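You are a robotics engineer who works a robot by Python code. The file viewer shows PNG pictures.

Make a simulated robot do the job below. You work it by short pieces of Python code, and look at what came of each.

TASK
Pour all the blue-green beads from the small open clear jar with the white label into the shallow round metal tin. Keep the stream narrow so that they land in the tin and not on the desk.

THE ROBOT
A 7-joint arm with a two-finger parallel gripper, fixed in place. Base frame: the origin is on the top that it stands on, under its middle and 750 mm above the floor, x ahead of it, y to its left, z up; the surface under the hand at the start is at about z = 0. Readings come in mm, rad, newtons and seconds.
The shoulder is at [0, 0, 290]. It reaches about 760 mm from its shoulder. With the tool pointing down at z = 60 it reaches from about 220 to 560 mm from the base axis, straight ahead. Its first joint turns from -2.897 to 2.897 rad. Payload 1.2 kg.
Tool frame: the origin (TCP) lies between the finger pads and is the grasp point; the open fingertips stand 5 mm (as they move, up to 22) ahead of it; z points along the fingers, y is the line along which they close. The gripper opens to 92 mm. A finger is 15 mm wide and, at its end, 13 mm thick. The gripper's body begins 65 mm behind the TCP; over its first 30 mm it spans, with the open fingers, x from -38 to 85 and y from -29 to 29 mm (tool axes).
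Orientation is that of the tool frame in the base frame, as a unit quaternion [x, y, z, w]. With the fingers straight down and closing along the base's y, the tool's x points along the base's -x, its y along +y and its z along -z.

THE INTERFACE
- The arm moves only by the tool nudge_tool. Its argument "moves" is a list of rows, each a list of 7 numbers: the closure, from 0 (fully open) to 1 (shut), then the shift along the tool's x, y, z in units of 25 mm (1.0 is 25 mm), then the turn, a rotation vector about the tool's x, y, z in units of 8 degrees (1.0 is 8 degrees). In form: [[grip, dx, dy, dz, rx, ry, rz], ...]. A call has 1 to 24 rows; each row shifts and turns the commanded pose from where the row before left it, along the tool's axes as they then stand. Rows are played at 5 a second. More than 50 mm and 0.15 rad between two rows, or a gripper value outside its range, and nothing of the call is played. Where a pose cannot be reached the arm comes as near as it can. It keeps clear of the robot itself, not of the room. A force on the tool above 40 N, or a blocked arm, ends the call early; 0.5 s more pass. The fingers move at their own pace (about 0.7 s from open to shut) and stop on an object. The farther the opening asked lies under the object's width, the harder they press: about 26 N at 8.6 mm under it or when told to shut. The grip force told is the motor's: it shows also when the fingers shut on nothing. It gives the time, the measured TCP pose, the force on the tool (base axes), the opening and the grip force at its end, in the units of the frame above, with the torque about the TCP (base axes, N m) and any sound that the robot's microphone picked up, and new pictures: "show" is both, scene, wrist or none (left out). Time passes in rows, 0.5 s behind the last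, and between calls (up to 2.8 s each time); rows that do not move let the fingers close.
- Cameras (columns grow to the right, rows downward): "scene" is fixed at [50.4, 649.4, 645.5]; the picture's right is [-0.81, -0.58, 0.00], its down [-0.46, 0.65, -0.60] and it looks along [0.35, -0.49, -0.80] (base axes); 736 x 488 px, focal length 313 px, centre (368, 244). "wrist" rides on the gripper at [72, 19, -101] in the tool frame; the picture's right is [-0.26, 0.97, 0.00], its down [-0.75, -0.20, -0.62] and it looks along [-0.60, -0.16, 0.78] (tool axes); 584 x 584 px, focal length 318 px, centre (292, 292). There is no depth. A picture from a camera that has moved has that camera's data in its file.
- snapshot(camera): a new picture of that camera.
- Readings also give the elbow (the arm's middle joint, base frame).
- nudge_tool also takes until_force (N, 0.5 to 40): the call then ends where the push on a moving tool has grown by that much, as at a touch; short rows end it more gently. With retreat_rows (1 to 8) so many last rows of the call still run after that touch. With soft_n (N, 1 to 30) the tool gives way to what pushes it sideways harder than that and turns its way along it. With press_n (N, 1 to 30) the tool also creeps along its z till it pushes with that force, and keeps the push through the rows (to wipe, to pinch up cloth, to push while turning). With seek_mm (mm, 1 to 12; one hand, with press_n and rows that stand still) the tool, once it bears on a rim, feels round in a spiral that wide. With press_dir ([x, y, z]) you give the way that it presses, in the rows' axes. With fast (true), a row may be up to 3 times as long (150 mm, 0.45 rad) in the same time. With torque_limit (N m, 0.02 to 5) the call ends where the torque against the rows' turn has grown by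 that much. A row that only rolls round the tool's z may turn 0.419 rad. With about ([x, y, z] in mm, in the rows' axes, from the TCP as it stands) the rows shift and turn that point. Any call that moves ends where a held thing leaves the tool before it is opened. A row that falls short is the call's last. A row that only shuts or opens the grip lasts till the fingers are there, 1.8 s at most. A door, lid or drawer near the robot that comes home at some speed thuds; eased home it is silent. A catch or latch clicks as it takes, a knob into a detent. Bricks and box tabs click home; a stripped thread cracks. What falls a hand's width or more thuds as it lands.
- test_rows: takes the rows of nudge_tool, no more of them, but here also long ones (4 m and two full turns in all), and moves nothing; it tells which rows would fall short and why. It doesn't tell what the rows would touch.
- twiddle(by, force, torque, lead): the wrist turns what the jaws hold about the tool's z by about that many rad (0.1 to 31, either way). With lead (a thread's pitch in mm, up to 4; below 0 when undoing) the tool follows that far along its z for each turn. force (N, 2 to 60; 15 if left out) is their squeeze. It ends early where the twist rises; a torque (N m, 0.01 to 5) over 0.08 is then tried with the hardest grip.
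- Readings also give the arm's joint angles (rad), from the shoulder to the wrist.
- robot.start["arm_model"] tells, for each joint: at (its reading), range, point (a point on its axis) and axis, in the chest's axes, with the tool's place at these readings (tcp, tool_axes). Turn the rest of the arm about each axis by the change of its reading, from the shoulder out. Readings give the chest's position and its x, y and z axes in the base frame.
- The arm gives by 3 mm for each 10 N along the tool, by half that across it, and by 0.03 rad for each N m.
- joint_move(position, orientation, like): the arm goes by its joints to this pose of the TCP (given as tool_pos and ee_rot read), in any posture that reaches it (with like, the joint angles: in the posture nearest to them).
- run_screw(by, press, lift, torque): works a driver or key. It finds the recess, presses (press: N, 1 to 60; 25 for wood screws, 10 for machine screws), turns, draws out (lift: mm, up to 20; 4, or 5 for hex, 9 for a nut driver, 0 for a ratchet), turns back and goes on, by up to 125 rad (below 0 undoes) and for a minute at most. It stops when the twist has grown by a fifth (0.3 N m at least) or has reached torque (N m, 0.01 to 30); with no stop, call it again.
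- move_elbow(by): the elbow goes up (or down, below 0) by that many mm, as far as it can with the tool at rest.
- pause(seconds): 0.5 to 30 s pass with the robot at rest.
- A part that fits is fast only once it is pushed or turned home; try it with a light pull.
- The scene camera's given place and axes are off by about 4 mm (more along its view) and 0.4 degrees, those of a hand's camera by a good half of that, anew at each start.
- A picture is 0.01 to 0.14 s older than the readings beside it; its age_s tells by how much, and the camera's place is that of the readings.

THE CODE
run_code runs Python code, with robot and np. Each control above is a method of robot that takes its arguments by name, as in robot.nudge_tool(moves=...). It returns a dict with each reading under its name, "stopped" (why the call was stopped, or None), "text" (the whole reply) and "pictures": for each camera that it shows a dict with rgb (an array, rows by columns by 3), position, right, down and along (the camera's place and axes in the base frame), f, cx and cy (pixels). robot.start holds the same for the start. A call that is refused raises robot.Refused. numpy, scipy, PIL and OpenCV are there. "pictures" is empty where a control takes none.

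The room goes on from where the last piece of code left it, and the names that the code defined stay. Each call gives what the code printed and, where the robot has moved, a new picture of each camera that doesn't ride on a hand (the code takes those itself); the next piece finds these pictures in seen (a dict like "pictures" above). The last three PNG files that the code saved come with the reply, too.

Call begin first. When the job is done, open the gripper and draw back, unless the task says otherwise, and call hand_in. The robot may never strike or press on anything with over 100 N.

Request:
begin()

```text
The code runs in /workdir/runs/start0.
t: 0.0
tool_pos: [234.1, 317.4, 343.2]
ee_rot: [0.0, 1.0, 0.0, 0.0]
wrist_force: [-0.2, -0.2, -0.6]
moment: [-0.01, 0.03, -0.01]
width: 92.0
gripper_force: 0.0
joint angles: [-0.948, 0.33, -0.023, 1.403, -0.045, 1.407, 0.972]
elbow: [72.7, 97.3, 556.2]
chest position: [-0.3, -0.3, 289.6]
chest axes: [[1.0, 0.0, 0.0], [0.0, 1.0, 0.0], [0.0, 0.0, 1.0]]
at 0 s; pictures: scene
```

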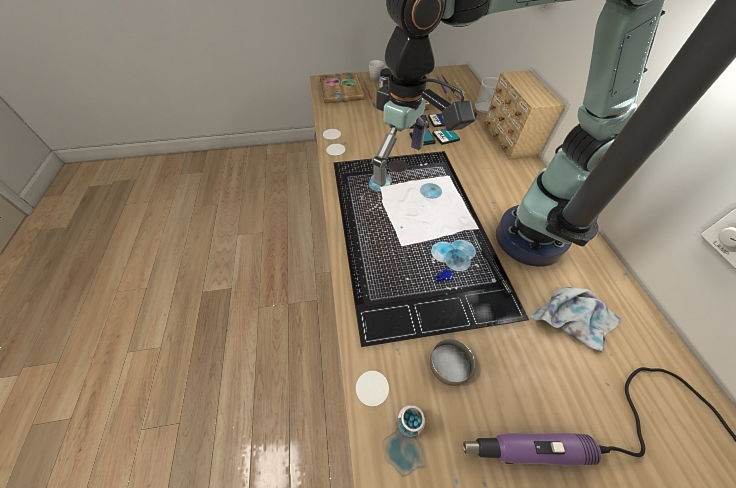

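```python
from PIL import Image
import cv2
print(robot.start.keys())
print(robot.start['arm_model'])
for k,v in robot.start['pictures'].items():
    print(k,{a:b for a,b in v.items() if a!='rgb'})
w=robot.snapshot(camera='wrist')
print(w['text'])
p=w['pictures']['wrist']
print({a:b for a,b in p.items() if a!='rgb'})
Image.fromarray(p['rgb']).save('w.png')
s=robot.start['pictures']['scene']['rgb']
Image.fromarray(s[310:488,330:530]).resize((1000,890),Image.BICUBIC).save('s.png')
```

```text
dict_keys(['stopped', 'text', 't', 'tool_pos', 'ee_rot', 'wrist_force', 'moment', 'width', 'gripper_force', 'joint angles', 'elbow', 'chest position', 'chest axes', 'pictures', 'arm_model'])
{'at': [-0.94806, 0.33022, -0.02286, 1.40377, -0.04555, 1.40761, 0.97145], 'range': [[-2.86234, 2.86234], [-1.46608, 2.05949], [-2.56563, 2.56563], [0.03491, 2.56563], [-1.46608, 1.46608], [-2.00713, 2.00713], [-3.00197, 3.00197]], 'point': [[0.0, 0.0, -100.0], [0.0, 0.0, 0.0], [16.5, 22.9, 82.3], [71.9, 99.0, 264.7], [202.9, 273.3, 259.2], [233.0, 317.3, 250.4], [233.0, 317.3, 180.4]], 'axis': [[0.0, 0.0, -1.0], [-0.8123, 0.5833, 0.0], [0.1891, 0.2633, 0.946], [-0.7995, 0.6007, -0.0074], [-0.0916, -0.1341, -0.9867], [-0.8257, 0.5641, 0.0], [0.0, 0.0001, -1.0]], 'slides': [False, False, False, False, False, False, False], 'tcp': [233.0, 317.3, 54.4], 'tool_axes': [[-1.0, 0.0001, 0.0], [0.0001, 1.0, 0.0001], [0.0, 0.0001, -1.0]]}
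scene {'position': array([ 50.4, 649.4, 645.5]), 'right': array([-0.8137, -0.5812,  0.    ]), 'down': array([-0.4641,  0.6498, -0.602 ]), 'along': array([ 0.3499, -0.4899, -0.7985]), 'f': 312.8, 'cx': 368.0, 'cy': 244.0, 'age_s': 0.094}
wrist {'position': array([161.8, 335.5, 445.3]), 'right': array([2.615e-01, 9.653e-01, 5.000e-04]), 'down': array([ 0.7537, -0.2045,  0.6246]), 'along': array([ 0.603 , -0.1629, -0.7809]), 'f': 317.5, 'cx': 292.0, 'cy': 292.0, 'age_s': 0.029}
taken
{'position': array([161.8, 335.5, 445.3]), 'right': array([2.615e-01, 9.653e-01, 5.000e-04]), 'down': array([ 0.7537, -0.2045,  0.6246]), 'along': array([ 0.603 , -0.1629, -0.7809]), 'f': 317.5, 'cx': 292.0, 'cy': 292.0, 'age_s': 0.029}
at 0 s; pictures: w.png, s.png
```

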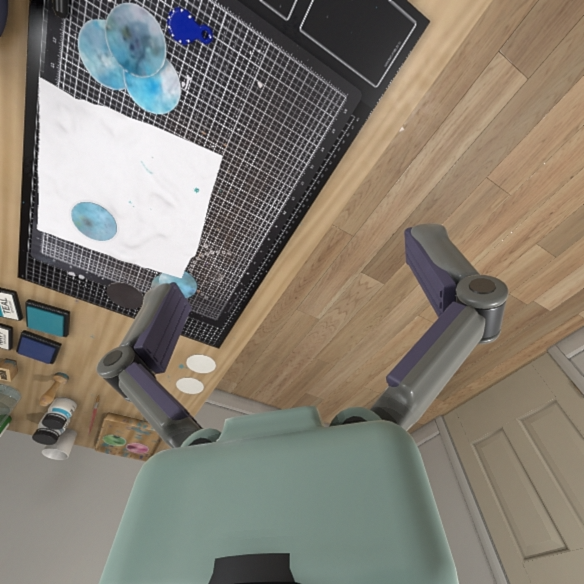

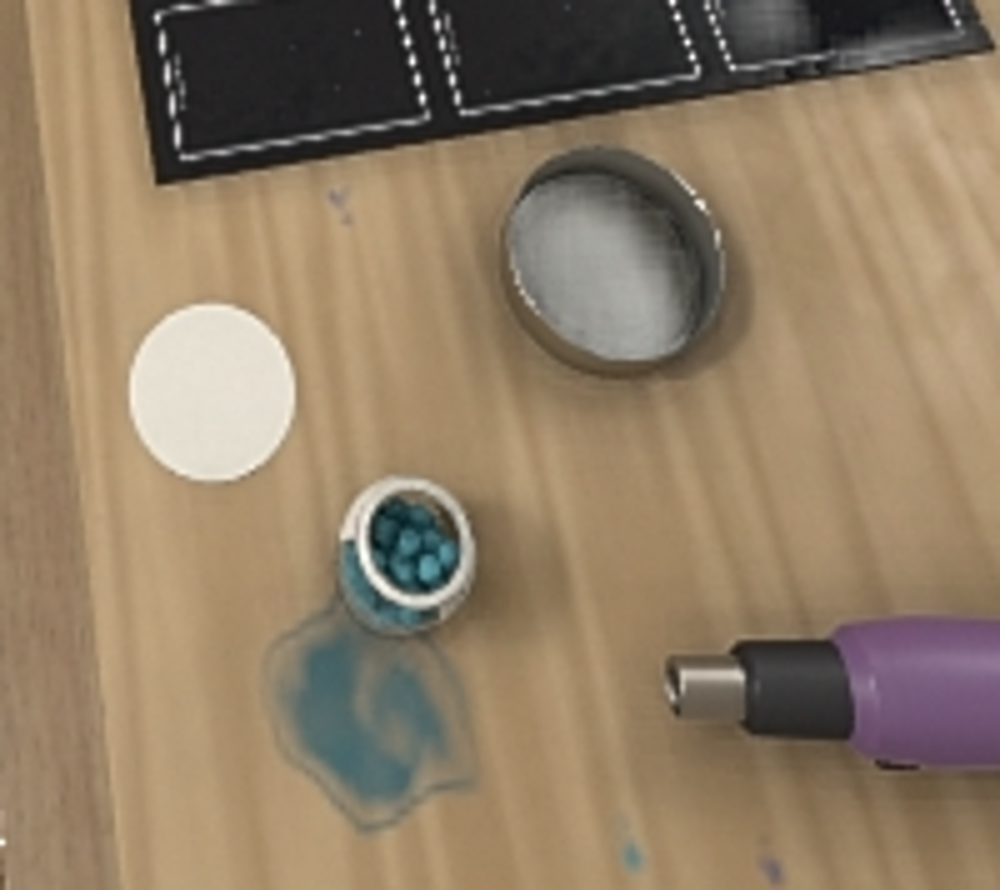

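```python
from scipy.spatial.transform import Rotation as R
np.set_printoptions(precision=2,suppress=True)
def ray(p,u,v):
    d=p['along']+p['right']*(u-p['cx'])/p['f']+p['down']*(v-p['cy'])/p['f']
    return np.array(p['position'],float),d/np.linalg.norm(d)
def onz(p,u,v,z=0):
    o,d=ray(p,u,v); return o+d*(z-o[2])/d[2]
def proj(p,X):
    X=np.atleast_2d(X)-p['position']
    return np.stack([p['cx']+p['f']*(X@p['right'])/(X@p['along']),p['cy']+p['f']*(X@p['down'])/(X@p['along'])],1)
S0=robot.start['pictures']['scene']
for n,uv,z in [('jar top',(412.6,418.3),50),('jar bot',(410,425),0),('tin',(453,361),20),('tin0',(452,365),0),('disc',(372,388),0),('gun tip',(464,447),20),('gun end',(600,450),20),('rag',(575,315),10),('base',(533,240),0),('edge',(352,480),0),('edge',(312,80),0),('mat',(361,346),0),('mat',(528,320),0)]:
    print(n,onz(S0,*uv,z))
Image.fromarray(S0['rgb']).resize((1472,976),Image.BICUBIC).save('s.png')
```

```text
jar top [ 37.41 538.76  50.  ]
jar bot [ 34.69 541.37   0.  ]
tin [ 23.02 402.06  20.  ]
tin0 [ 20.27 402.42   0.  ]
disc [125.92 530.46   0.  ]
gun tip [-55.33 519.71  20.  ]
gun end [-242.34  391.32   20.  ]
rag [-149.34  155.33   10.  ]
base [-9.5  -7.52  0.  ]
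edge [ 71.72 664.9    0.  ]
edge [1038.16 -321.83    0.  ]
mat [191.06 477.45   0.  ]
mat [-71.95 219.43   0.  ]
at 0 s; pictures: s.png
```

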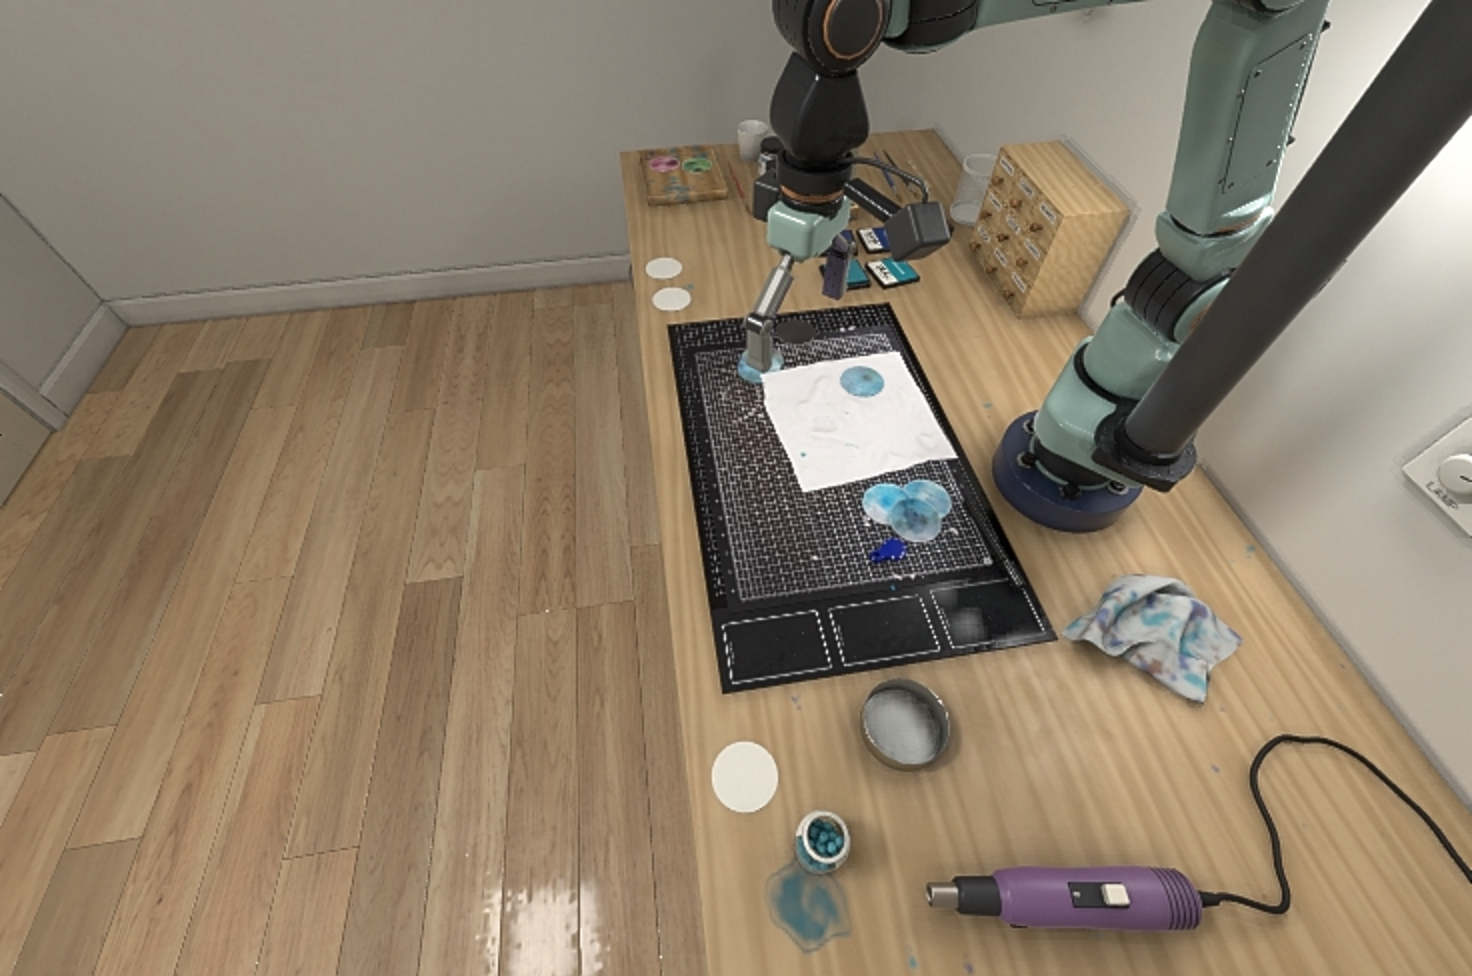

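```python
for z in [0,50,100,200,300]:
    print(z,onz(S0,578,228,z))
Image.fromarray(S0['rgb'][100:300,470:700]).resize((1150,1000),Image.BICUBIC).save('s.png')
```

```text
0 [ -94.76 -118.54    0.  ]
50 [-83.52 -59.06  50.  ]
100 [-72.27   0.43 100.  ]
200 [-49.78 119.4  200.  ]
300 [-27.3  238.36 300.  ]
at 0 s; pictures: s.png
```

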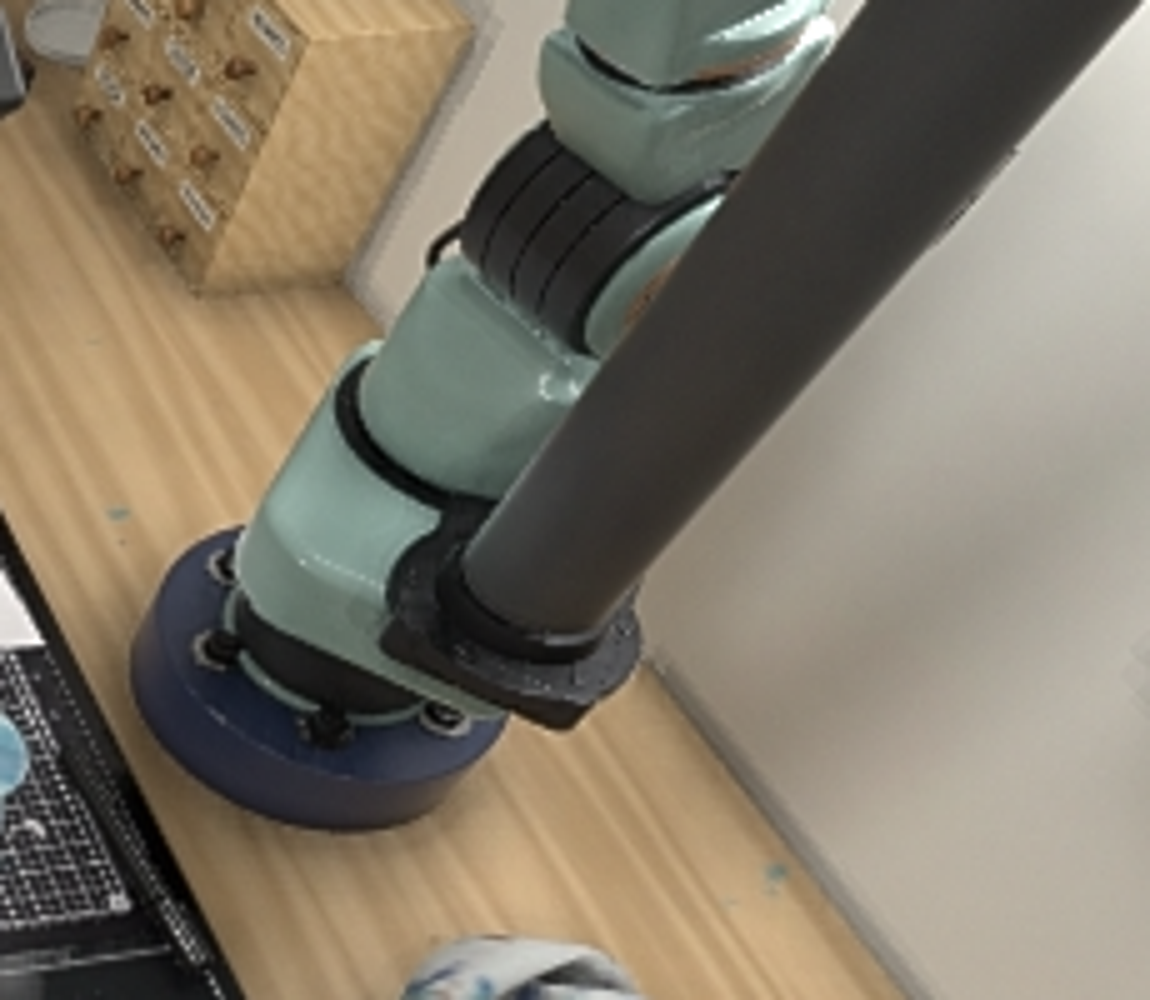

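```python
from scipy.spatial.transform import Slerp
ST={'r':robot.start,'grip':0.0}
def pose():
    r=ST['r']; return np.array(r['tool_pos'],float),R.from_quat(r['ee_rot'])
def rows_from(poses,grip=None,start=None):
    p,q=start if start is not None else pose()
    g=ST['grip'] if grip is None else grip
    out=[]
    for P,Q in poses:
        d=q.inv().apply(np.array(P,float)-p)/25
        rv=(q.inv()*Q).as_rotvec()/np.radians(8)
        out.append([float(g)]+[float(x) for x in d]+[float(x) for x in rv])
        p,q=np.array(P,float),Q
    return out
def interp(P,Q,mm=20,deg=6,start=None):
    p,q=start if start is not None else pose()
    P=np.array(P,float)
    n=int(max(1,np.ceil(np.linalg.norm(P-p)/mm),np.ceil(np.degrees((q.inv()*Q).magnitude())/deg)))
    rv=(q.inv()*Q).as_rotvec()
    return [(p+(P-p)*i/n,q*R.from_rotvec(rv*i/n)) for i in range(1,n+1)]
def brief(r):
    print('t',r['t'],'pos',r['tool_pos'],'q',r['ee_rot'],'F',r['wrist_force'],'M',r['moment'],'w',r['width'],'gf',r['gripper_force'],'\n  j',r['joint angles'],'elb',r['elbow'],'stopped',r['stopped'])
    for l in r['text'].split('\n'):
        if 'sound' in l.lower() or 'hear' in l.lower() or 'short' in l.lower(): print('  >>',l)
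def play(rows,**kw):
    for i in range(0,len(rows),24):
        r=robot.nudge_tool(moves=rows[i:i+24],**kw); ST['r']=r; ST['grip']=rows[min(i+23,len(rows)-1)][0]
        brief(r)
        if r['stopped']: break
    return r
def go(P,Q,mm=20,deg=6,**kw):
    return play(rows_from(interp(P,Q,mm,deg)),**kw)
PICS={}
def snap(name,cam='wrist',save=None):
    p=robot.snapshot(camera=cam)['pictures'][cam]; PICS[name]=p
    if save: Image.fromarray(p['rgb']).save(save)
    return p
def crop(p,box,scale,fn):
    x0,y0,x1,y1=box
    Image.fromarray(p['rgb'][y0:y1,x0:x1]).resize(((x1-x0)*scale,(y1-y0)*scale),Image.BICUBIC).save(fn)
p0,q0=pose()
ps=[(p0,R.from_euler('z',a,degrees=True)*q0) for a in np.linspace(0,190,25)[1:]]
rows=rows_from(ps)
print(robot.test_rows(moves=rows)['text'])
r=play(rows)
print(r['text'])
snap('a',save='w.png')
```

```text
every row is in reach
t 5.5 pos [233.9, 317.0, 343.2] q [0.996, 0.088, -0.001, 0.0] F [-0.1, -0.4, 0.4] M [0.03, -0.01, 0.01] w 92.0 gf 0.0 
  j [-1.098, 0.45, -0.459, 1.243, -1.192, 1.361, -1.456] elb [76.3, 128.3, 538.0] stopped None
t: 5.5
tool_pos: [233.9, 317.0, 343.2]
ee_rot: [0.996, 0.088, -0.001, 0.0]
wrist_force: [-0.1, -0.4, 0.4]
moment: [0.03, -0.01, 0.01]
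width: 92.0
gripper_force: 0.0
joint angles: [-1.098, 0.45, -0.459, 1.243, -1.192, 1.361, -1.456]
elbow: [76.3, 128.3, 538.0]
joints allow a turn about the tool's z of: [6.283, -1.745]
chest position: [-0.3, -0.3, 289.6]
chest axes: [[1.0, 0.0, 0.0], [0.0, 1.0, 0.0], [0.0, 0.0, 1.0]]
at 5 s; pictures: scene, w.png
```

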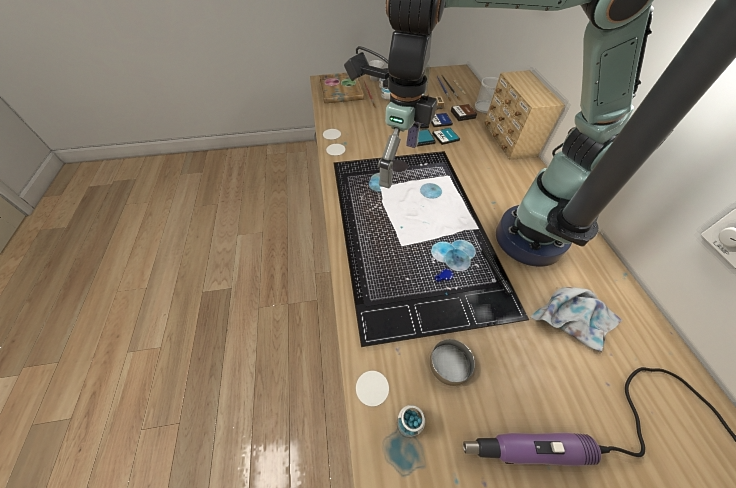

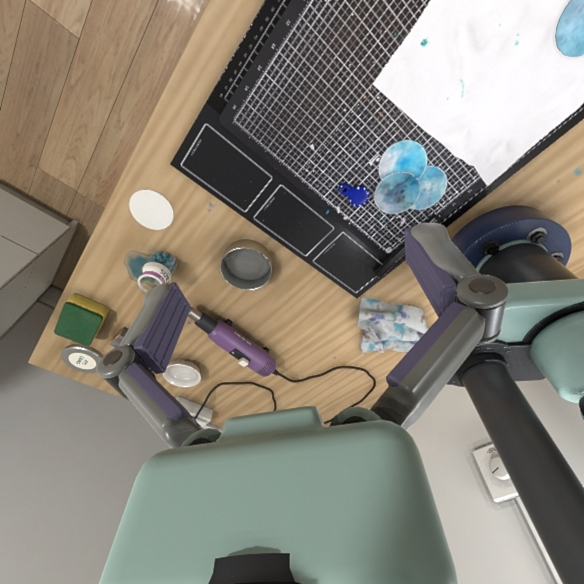

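```python
def tri(obs):
    A=np.zeros((3,3));b=np.zeros(3)
    for p,u,v in obs:
        o,d=ray(p,u,v);M=np.eye(3)-np.outer(d,d);A+=M;b+=M@o
    X=np.linalg.solve(A,b)
    return X,[proj(p,X)[0]-[u,v] for p,u,v in obs]
A=PICS['a']
print('pole',tri([(S0,578,220),(A,484,370)]))
print('tin',tri([(S0,453,361),(A,246,266)]))
print('disc',tri([(S0,372.5,388.3),(A,151.5,209.5)]))
print('mat',tri([(S0,361,346.5),(A,171,164)]))
print('mat',tri([(S0,528,320),(A,359,298)]))
crop(A,(40,170,300,430),4,'w.png')
am=robot.start['arm_model']
AT=np.array(am['at']);PT=np.array(am['point']);AX=np.array(am['axis']);AX/=np.linalg.norm(AX,axis=1)[:,None];RNG=np.array(am['range'])
CH=np.array([0,0,289.6])
def fk(j):
    Rr=R.identity();t=np.zeros(3);pts=[]
    for i in range(7):
        pts.append(Rr.apply(PT[i])+t+CH)
        Ri=R.from_rotvec(AX[i]*(j[i]-AT[i]))
        t=Rr.apply(PT[i]-Ri.apply(PT[i]))+t; Rr=Rr*Ri
    return Rr.apply(am['tcp'])+t+CH,Rr*R.from_matrix(np.array(am['tool_axes']).T),np.array(pts)
P,Q,pts=fk(ST['r']['joint angles']);print(P,Q.as_quat(),pts)
```

```text
pole (array([-45.6 ,  93.21, 193.48]), [array([-0.69,  0.67]), array([1.21, 0.94])])
tin (array([ 25.67, 406.12,  23.09]), [array([-1.84,  0.44]), array([1.67, 1.53])])
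disc (array([126.17, 532.46,   4.02]), [array([-1.19,  0.03]), array([1.3 , 1.08])])
mat (array([189.38, 481.29,   8.92]), [array([-0.53, -0.  ]), array([0.66, 0.62])])
mat (array([-71.58, 221.08,   3.03]), [array([ 0.13, -0.09]), array([-0.15, -0.13])])
[232.5  316.97 344.02] [-1.   -0.09  0.   -0.  ] [[  0.     0.   189.6 ]
 [  0.     0.   289.6 ]
 [ 17.28  33.68 367.94]
 [ 80.26 127.83 539.11]
 [248.17 266.5  551.3 ]
 [232.94 317.1  540.02]
 [232.78 317.05 470.02]]
at 5 s; pictures: w.png
```

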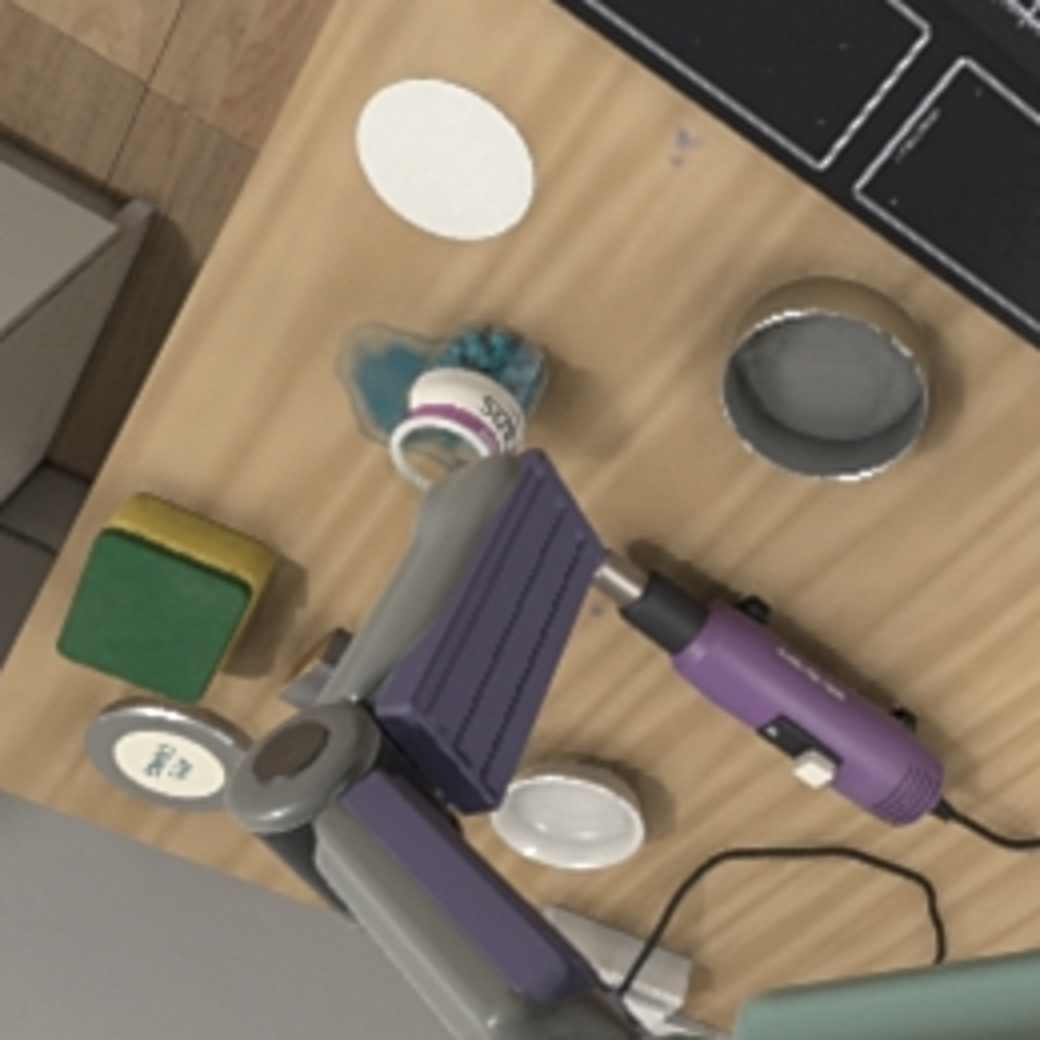

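```python
p,q=pose()
Q=R.from_euler('z',165,degrees=True)*q0
rows=rows_from(interp([75,470,190],Q))
print(robot.test_rows(moves=rows)['text'])
r=play(rows)
snap('b',save='w.png')
```

```text
every row is in reach
t 9.9 pos [73.9, 470.2, 191.3] q [0.992, -0.13, 0.002, 0.0] F [-0.1, 0.2, 0.3] M [-0.01, -0.02, 0.0] w 92.0 gf 0.1 
  j [-1.323, 0.777, 0.236, 1.255, 0.377, 1.096, -1.73] elb [48.7, 220.8, 475.9] stopped None
at 10 s; pictures: scene, w.png
```

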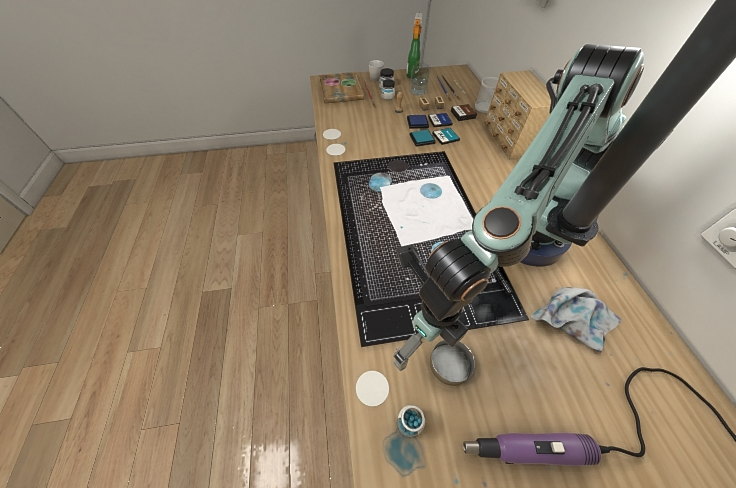

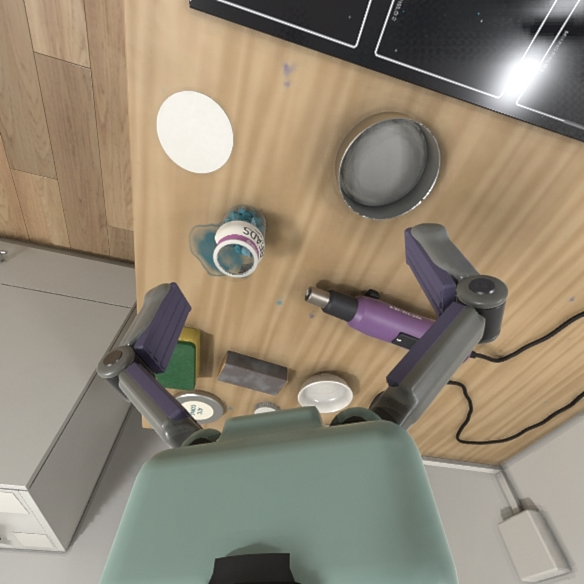

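```python
B=PICS['b']
crop(B,(190,190,290,290),10,'w.png')
crop(B,(325,100,455,230),8,'w2.png')
crop(S0,(385,395,440,450),16,'s.png')
```

```text
at 10 s; pictures: w.png, w2.png, s.png
```

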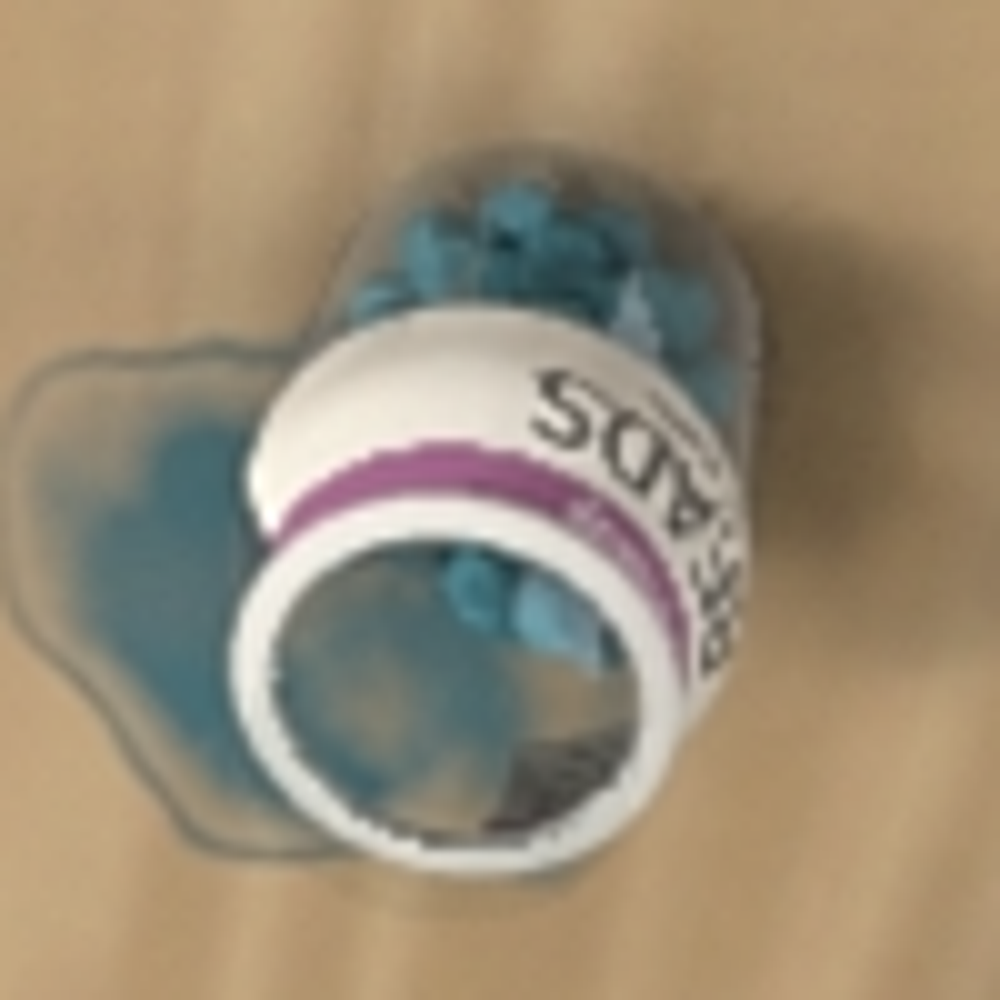

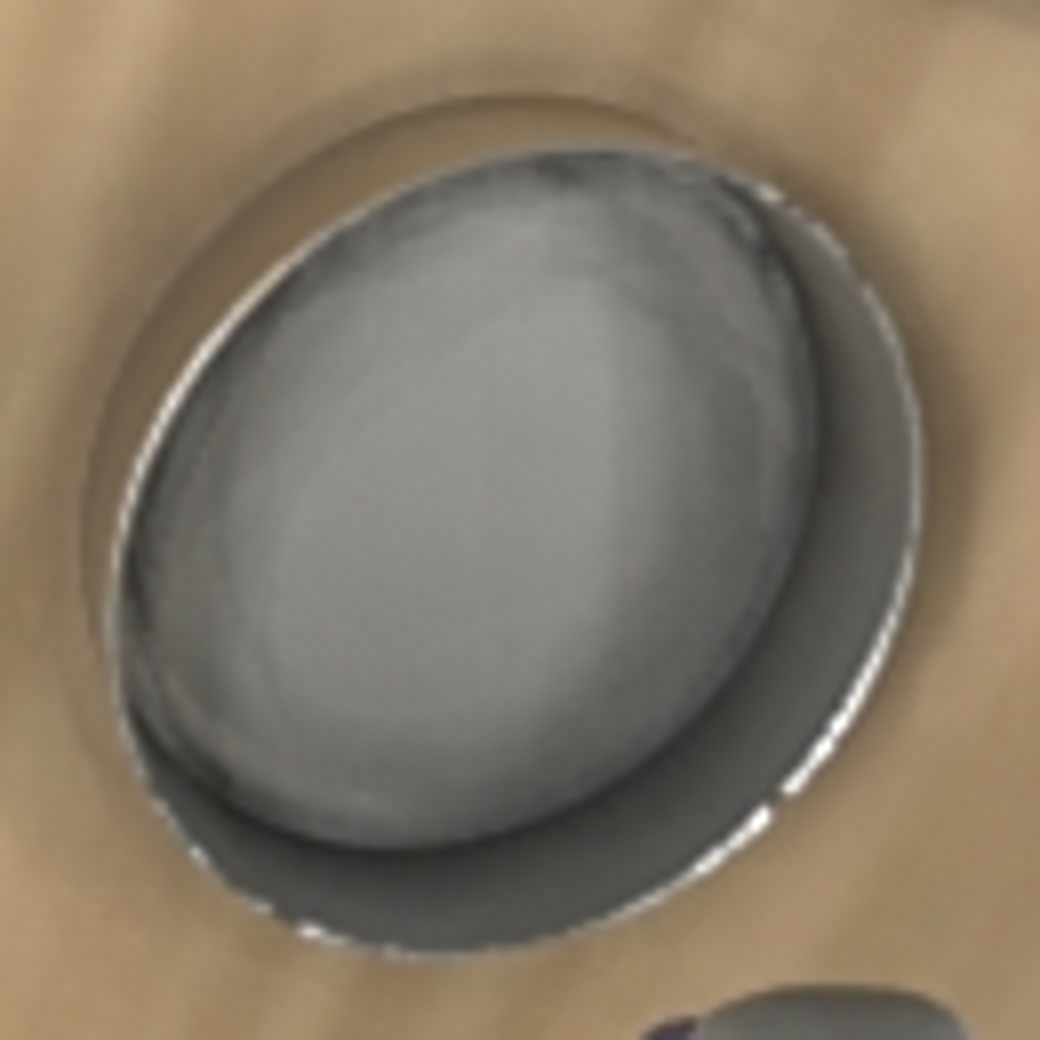

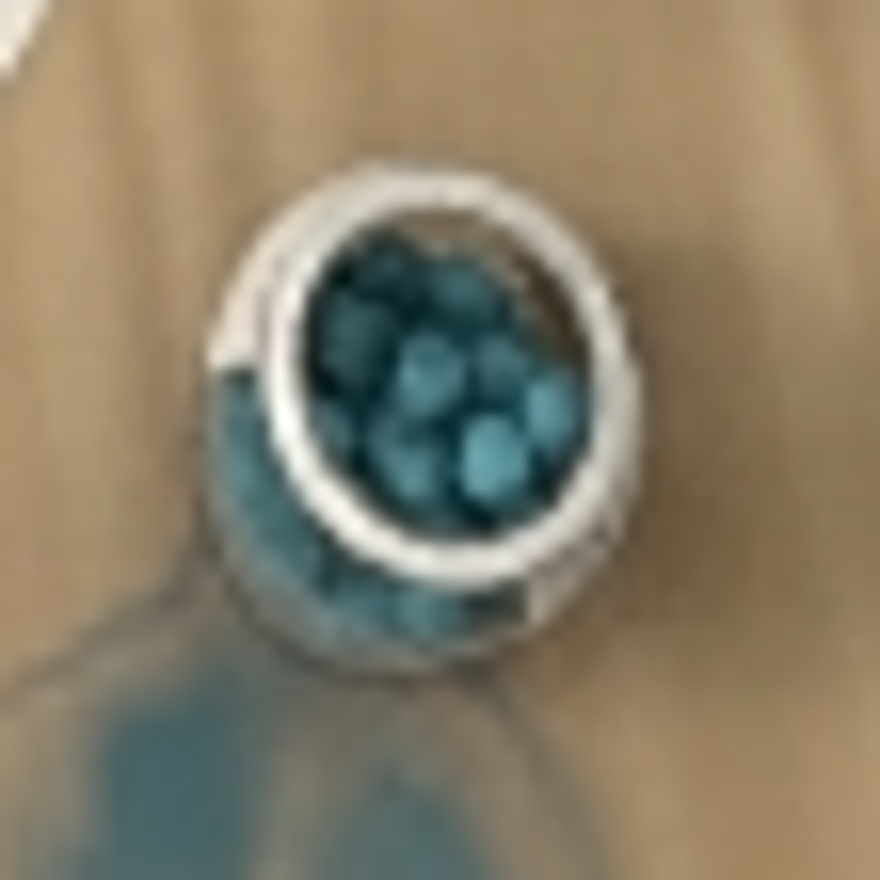

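```python
from scipy.optimize import least_squares
def cp(pts,x0,y0,s): return np.array(pts,float)/s+[x0,y0]
def fitcirc(obs,x0,zfix=None):
    def res(x):
        z=x[2] if zfix is None else zfix
        out=[]
        for p,pts in obs:
            for u,v in pts:
                X=onz(p,u,v,z); out.append((np.hypot(X[0]-x[0],X[1]-x[1])-x[3])*300/np.linalg.norm(X-p['position']))
        return out
    s=least_squares(res,x0); 
    if zfix is not None: s.x[2]=zfix
    return s.x,np.std(s.fun)
jb=cp([(228,670),(260,570),(330,515),(430,495),(530,510),(620,570),(685,700),(660,790),(590,850),(490,872),(370,855),(280,790)],190,190,10)
jbi=cp([(272,680),(320,580),(430,540),(540,560),(620,640),(640,720),(600,810),(490,847),(380,825),(300,760)],190,190,10)
js=cp([(265,370),(300,240),(420,170),(540,215),(620,340),(625,450),(560,550),(460,585),(350,545),(280,460)],385,395,16)
ja=cp([(388,450),(400,425),(435,413),(470,425),(400,475),(420,490)],40,170,4)
x,e=fitcirc([(B,jb),(S0,js),(A,ja)],[36,540,60,20]);print('jar rim',x,e)
print('inner',fitcirc([(B,jbi)],[36,540,60,20],zfix=x[2]))
jbot=cp([(330,290),(380,200),(450,155),(540,140),(650,170),(730,240),(762,330)],190,190,10)
print('jar bottom',fitcirc([(B,jbot)],[36,540,0,20],zfix=1))
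tb=cp([(112,620),(135,480),(205,345),(320,235),(450,170),(600,145),(760,190),(880,310),(922,470),(890,640),(790,790),(620,910),(440,958),(300,930),(190,850),(130,740)],325,100,8)
ta=cp([(724,390),(740,340),(780,315),(830,310),(900,345),(928,410),(900,460),(840,480),(780,465),(740,430)],40,170,4)
ts=cp([(505,240),(530,175),(595,147),(660,170),(720,240),(715,310),(670,355),(610,360),(560,335),(520,290)],330,310,5)
print('tin',fitcirc([(B,tb),(A,ta),(S0,ts)],[24,404,25,45]))
print('tin',fitcirc([(B,tb),(A,ta)],[24,404,25,45]))
tbb=cp([(80,540),(105,400),(190,260),(330,145),(450,100),(540,93),(650,115)],325,100,8)
print('tin bot',fitcirc([(B,tbb)],[24,404,25,45],zfix=0))
```

```text
jar rim [ 39.48 543.64  70.02  18.73] 0.7497002045880221
inner (array([ 39.17, 543.9 ,  70.02,  15.06]), np.float64(0.20448047492479657))
jar bottom (array([ 37.31, 545.95,   1.  ,  21.71]), np.float64(0.1715731740083538))
tin (array([ 25.99, 407.32,  29.55,  40.29]), np.float64(0.658906980478919))
tin (array([ 25.41, 407.53,  28.04,  40.48]), np.float64(0.3493616055260986))
tin bot (array([ 23.93, 407.33,   0.  ,  41.5 ]), np.float64(0.09415197056200163))
at 10 s; pictures: none, as the robot has not moved
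```

```python
def ori(az,phi):
    # tool x (camera side) faces azimuth az when tool vertical; phi>0: tool z swings toward az (camera on top); phi<0: camera underneath
    a=np.radians(az);f=np.radians(phi)
    h=np.array([np.cos(a),np.sin(a),0]);up=np.array([0,0,1.])
    z=np.sin(f)*h-np.cos(f)*up; x=np.cos(f)*h+np.sin(f)*up
    return R.from_matrix(np.stack([x,np.cross(z,x),z],1))
Q=ori(-40,-45)
ps=interp([100,490,170],Q)
rows=rows_from(ps)
print(robot.test_rows(moves=rows)['text'])
r=play(rows)
r=go([100,490,90],Q)
C=snap('c',save='w.png')
```

```text
every row is in reach
t 12.4 pos [101.0, 491.1, 172.1] q [0.868, -0.315, -0.36, -0.132] F [0.5, -0.2, -1.1] M [0.01, 0.0, 0.0] w 92.0 gf 0.0 
  j [-0.574, 1.005, 0.836, 1.494, -0.12, 0.665, -1.312] elb [204.9, 158.0, 429.4] stopped None
t 13.9 pos [100.6, 488.9, 88.6] q [0.868, -0.315, -0.36, -0.132] F [-0.5, -0.8, -0.4] M [0.03, -0.01, -0.01] w 92.0 gf 0.1 
  j [-0.616, 1.182, 0.757, 1.475, -0.112, 0.545, -1.449] elb [214.8, 177.6, 376.8] stopped None
at 14 s; pictures: scene, w.png
```

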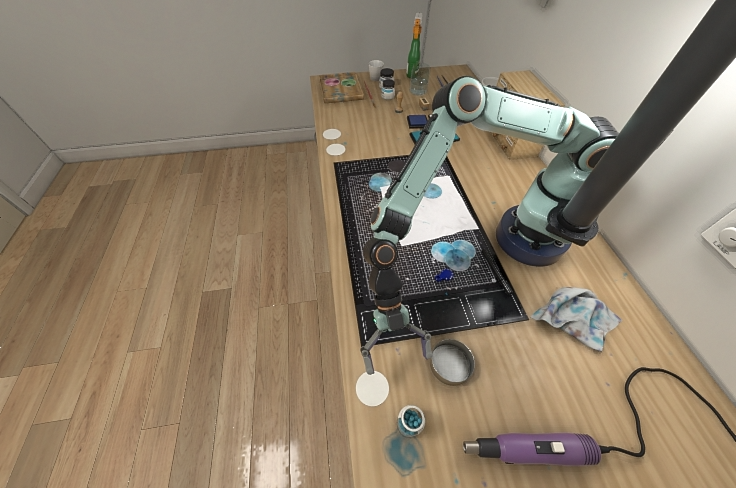

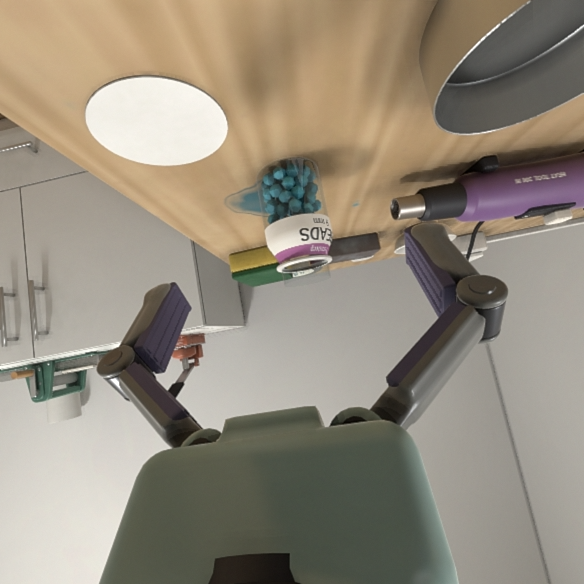

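```python
print({a:b for a,b in C.items() if a!='rgb'})
crop(C,(235,150,365,290),8,'w.png')
Image.open('w.png').rotate(180).save('w2.png')
```

```text
{'position': array([181.9, 393.8, 108.8]), 'right': array([-0.76, -0.62,  0.19]), 'down': array([0.06, 0.21, 0.97]), 'along': array([-0.65,  0.75, -0.12]), 'f': 317.5, 'cx': 292.0, 'cy': 292.0, 'age_s': 0.026}
at 14 s; pictures: w.png, w2.png
```

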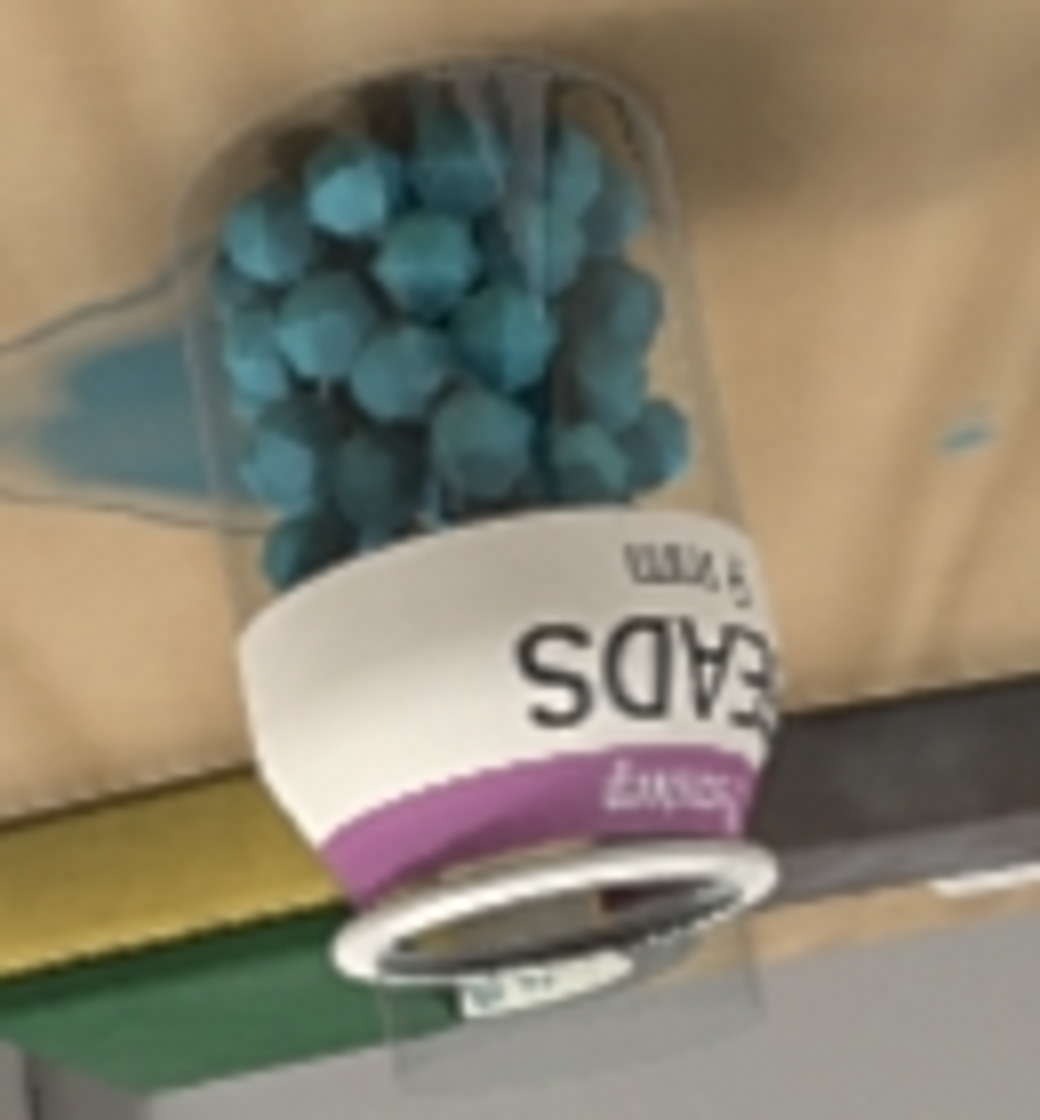

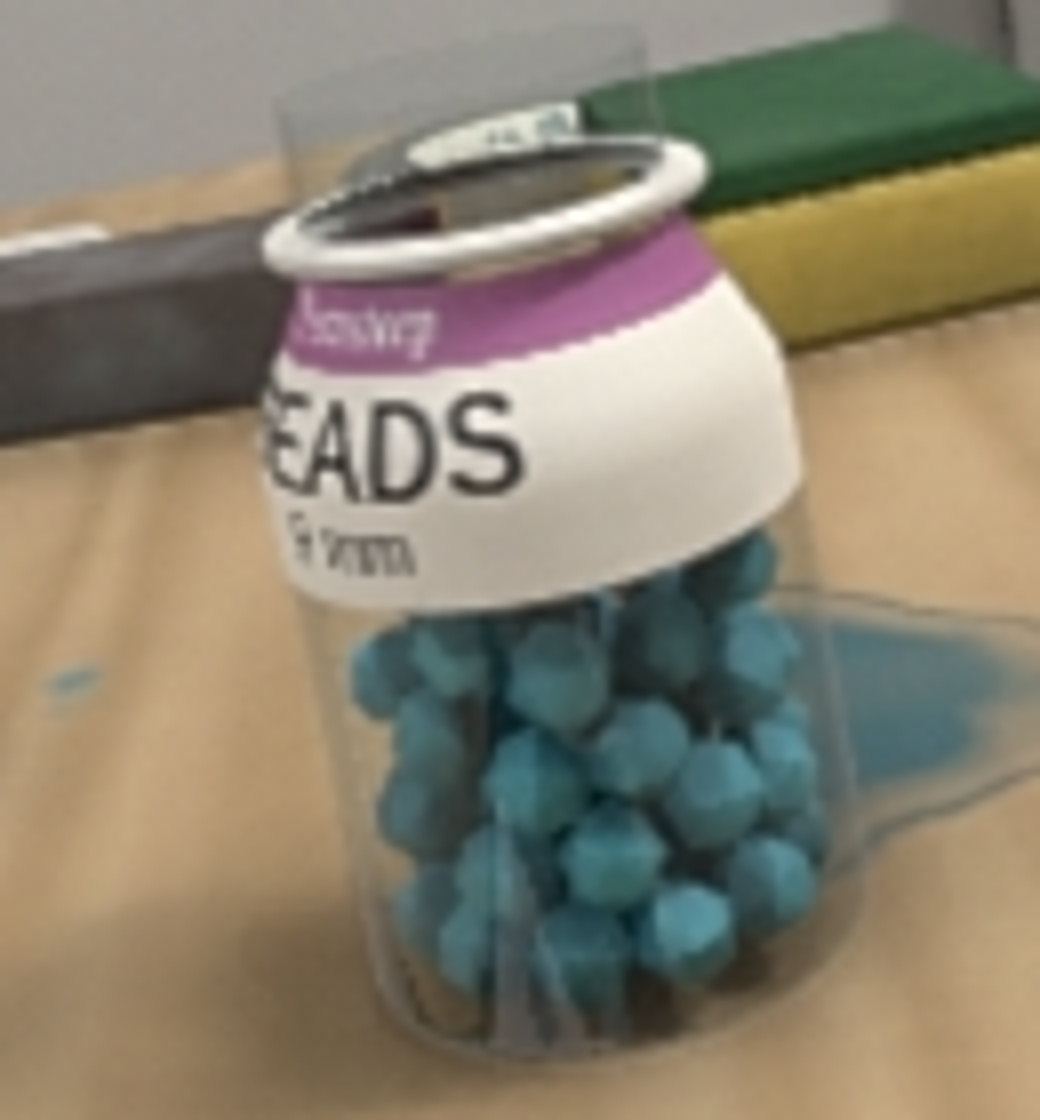

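```python
jc=cp([(332,955),(380,900),(480,868),(620,843),(740,843),(777,875),(740,905),(380,982)],235,150,8)
x,e=fitcirc([(B,jb),(A,ja),(C,jc)],[36,540,60,20]);print('jar ring',x,e)
JX=x[:2].copy()
def prof(p,u,v,c):
    o,d=ray(p,u,v)
    t=((c-o[:2])@d[:2])/(d[:2]@d[:2]); X=o+t*d
    n=np.array([-d[1],d[0]]);n/=np.linalg.norm(n)
    return round(float((X[:2]-c)@n),1),round(float(X[2]),1)
for n,uv in [('bodyL',(178,230)),('bodyL',(205,470)),('labelL',(238,645)),('shL',(255,750)),('purpL',(318,850)),('neckL',(352,912)),('ringL',(332,955)),('neck',(383,990)),('lipL',(397,1075)),('bodyR',(678,200)),('bodyR',(715,380)),('labelR',(755,540)),('shR',(782,690)),('purpR',(765,765)),('neckR',(742,838)),('ringR',(777,875)),('neck',(745,920)),('lipR',(765,1020))]:
    u,v=cp([uv],235,150,8)[0]; print(n,prof(C,u,v,JX))
jcb=cp([(185,190),(250,130),(380,75),(500,52),(600,65),(660,120)],235,150,8)
print(fitcirc([(B,jbot),(C,jcb)],[36,540,0,20]))
crop(C,(405,0,584,150),6,'w.png')
```

```text
jar ring [ 37.38 545.95  65.45  19.93] 1.4523249150992075
bodyL (-19.9, 0.4)
bodyL (-21.4, 22.3)
labelL (-21.3, 38.1)
shL (-21.5, 47.4)
purpL (-17.8, 56.7)
neckL (-15.9, 62.5)
ringL (-18.3, 65.8)
neck (-14.6, 69.5)
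lipL (-14.8, 76.8)
bodyR (22.9, 7.6)
bodyR (22.9, 23.9)
labelR (23.4, 38.4)
shR (23.0, 51.5)
purpR (20.4, 57.3)
neckR (17.3, 62.9)
ringR (19.5, 66.6)
neck (16.2, 69.7)
lipR (16.1, 78.2)
(array([ 36.37, 545.48,   1.41,  22.12]), np.float64(0.702356554491532))
at 14 s; pictures: w.png
```

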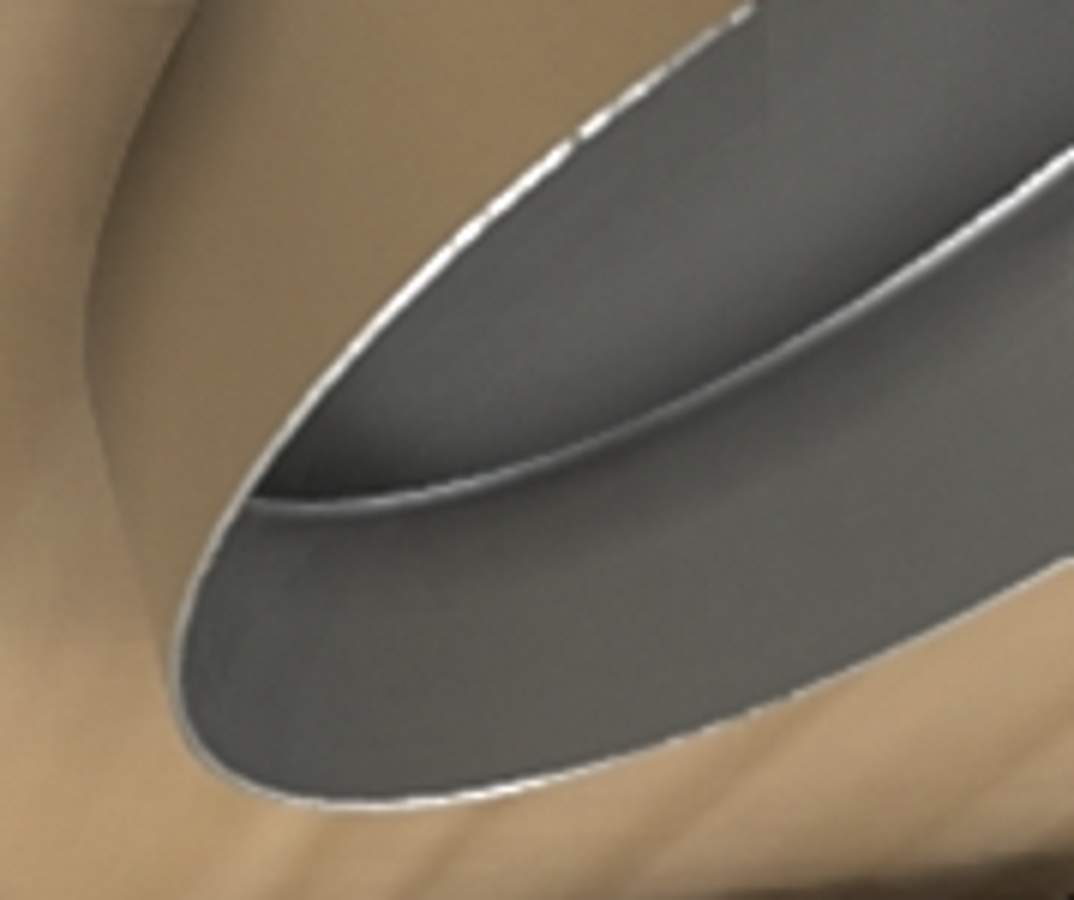

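```python
p,q=pose()
r=go([110,480,260],q)
# tool y toward the scene camera
P=np.array([130,470,330.])
zt=ori(-40,-75).apply([0,0,1]); mid=P-100*zt
d=S0['position']-mid; d/=np.linalg.norm(d)
zt=zt-(zt@d)*d; zt/=np.linalg.norm(zt); print(zt,d)
cands=[R.from_matrix(np.stack([np.cross(s*d,zt),s*d,zt],1)) for s in (1,-1)]
p,q=pose()
for c in cands: print(np.degrees((q.inv()*c).as_rotvec()))
Q=[c for c in cands if (q.inv()*c).as_rotvec()[2]>0][0]
rows=rows_from(interp(P,Q))
print(robot.test_rows(moves=rows)['text'])
```

```text
t 16.2 pos [110.3, 482.0, 258.2] q [0.868, -0.316, -0.359, -0.132] F [1.4, -0.3, 0.0] M [0.01, 0.0, 0.0] w 92.0 gf 0.0 
  j [-0.496, 0.857, 0.946, 1.44, -0.134, 0.852, -1.187] elb [189.4, 133.4, 464.5] stopped None
[-0.64  0.39 -0.66] [-0.38  0.59  0.71]
[ -7.43   3.56 102.04]
[ -3.36  -7.01 -77.7 ]
every row is in reach
at 16 s; pictures: scene
```

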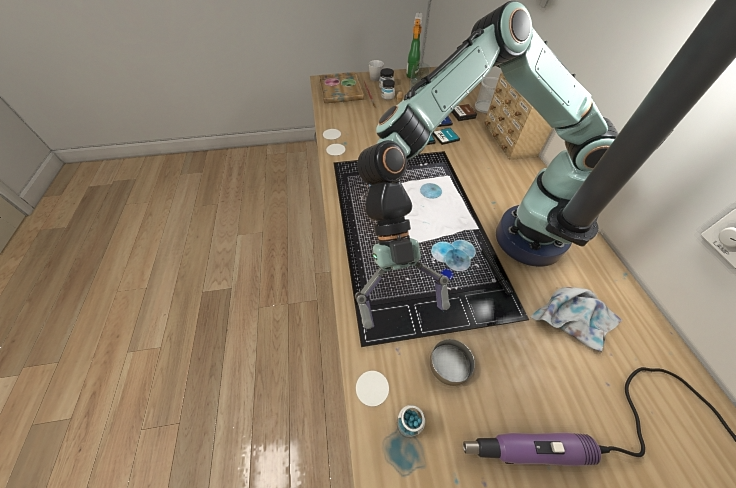

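```python
r=play(rows)
D=snap('d','scene')
from PIL import ImageDraw
def overlay(p,box,s,lines,fn):
    x0,y0,x1,y1=box
    im=Image.fromarray(p['rgb'][y0:y1,x0:x1]).resize(((x1-x0)*s,(y1-y0)*s),Image.BICUBIC);dr=ImageDraw.Draw(im)
    for L in lines:
        pts,col=L[0],L[1]
        uv=(proj(p,pts)-[x0,y0])*s
        if len(uv)==1: dr.ellipse([uv[0,0]-3,uv[0,1]-3,uv[0,0]+3,uv[0,1]+3],outline=col)
        else: dr.line([tuple(a) for a in uv],fill=col,width=1)
        if len(L)>2: dr.text(tuple(uv[0]),L[2],fill=col)
    im.save(fn)
p,q=pose()
L=[]
for x in range(-80,121,20): L.append((p+q.apply([[x,0,20],[x,0,-240]]),'yellow',str(x)))
for z in range(-240,21,20): L.append((p+q.apply([[-80,0,z],[120,0,z]]),'cyan',str(z)))
uv=np.concatenate([proj(D,l[0]) for l in L]);b=(int(uv[:,0].min())-10,int(uv[:,1].min())-10,int(uv[:,0].max())+10,int(uv[:,1].max())+10);print(b)
overlay(D,b,4,L,'s.png')
```

```text
t 20.4 pos [130.2, 470.2, 330.6] q [-0.314, 0.857, 0.319, -0.256] F [0.1, 0.4, -0.5] M [-0.02, -0.05, -0.01] w 92.0 gf 0.0 
  j [-0.447, 0.976, 1.344, 1.143, 0.489, 1.194, 0.213] elb [206.1, 134.8, 448.3] stopped None
(260, 19, 516, 318)
at 20 s; pictures: scene, s.png
```

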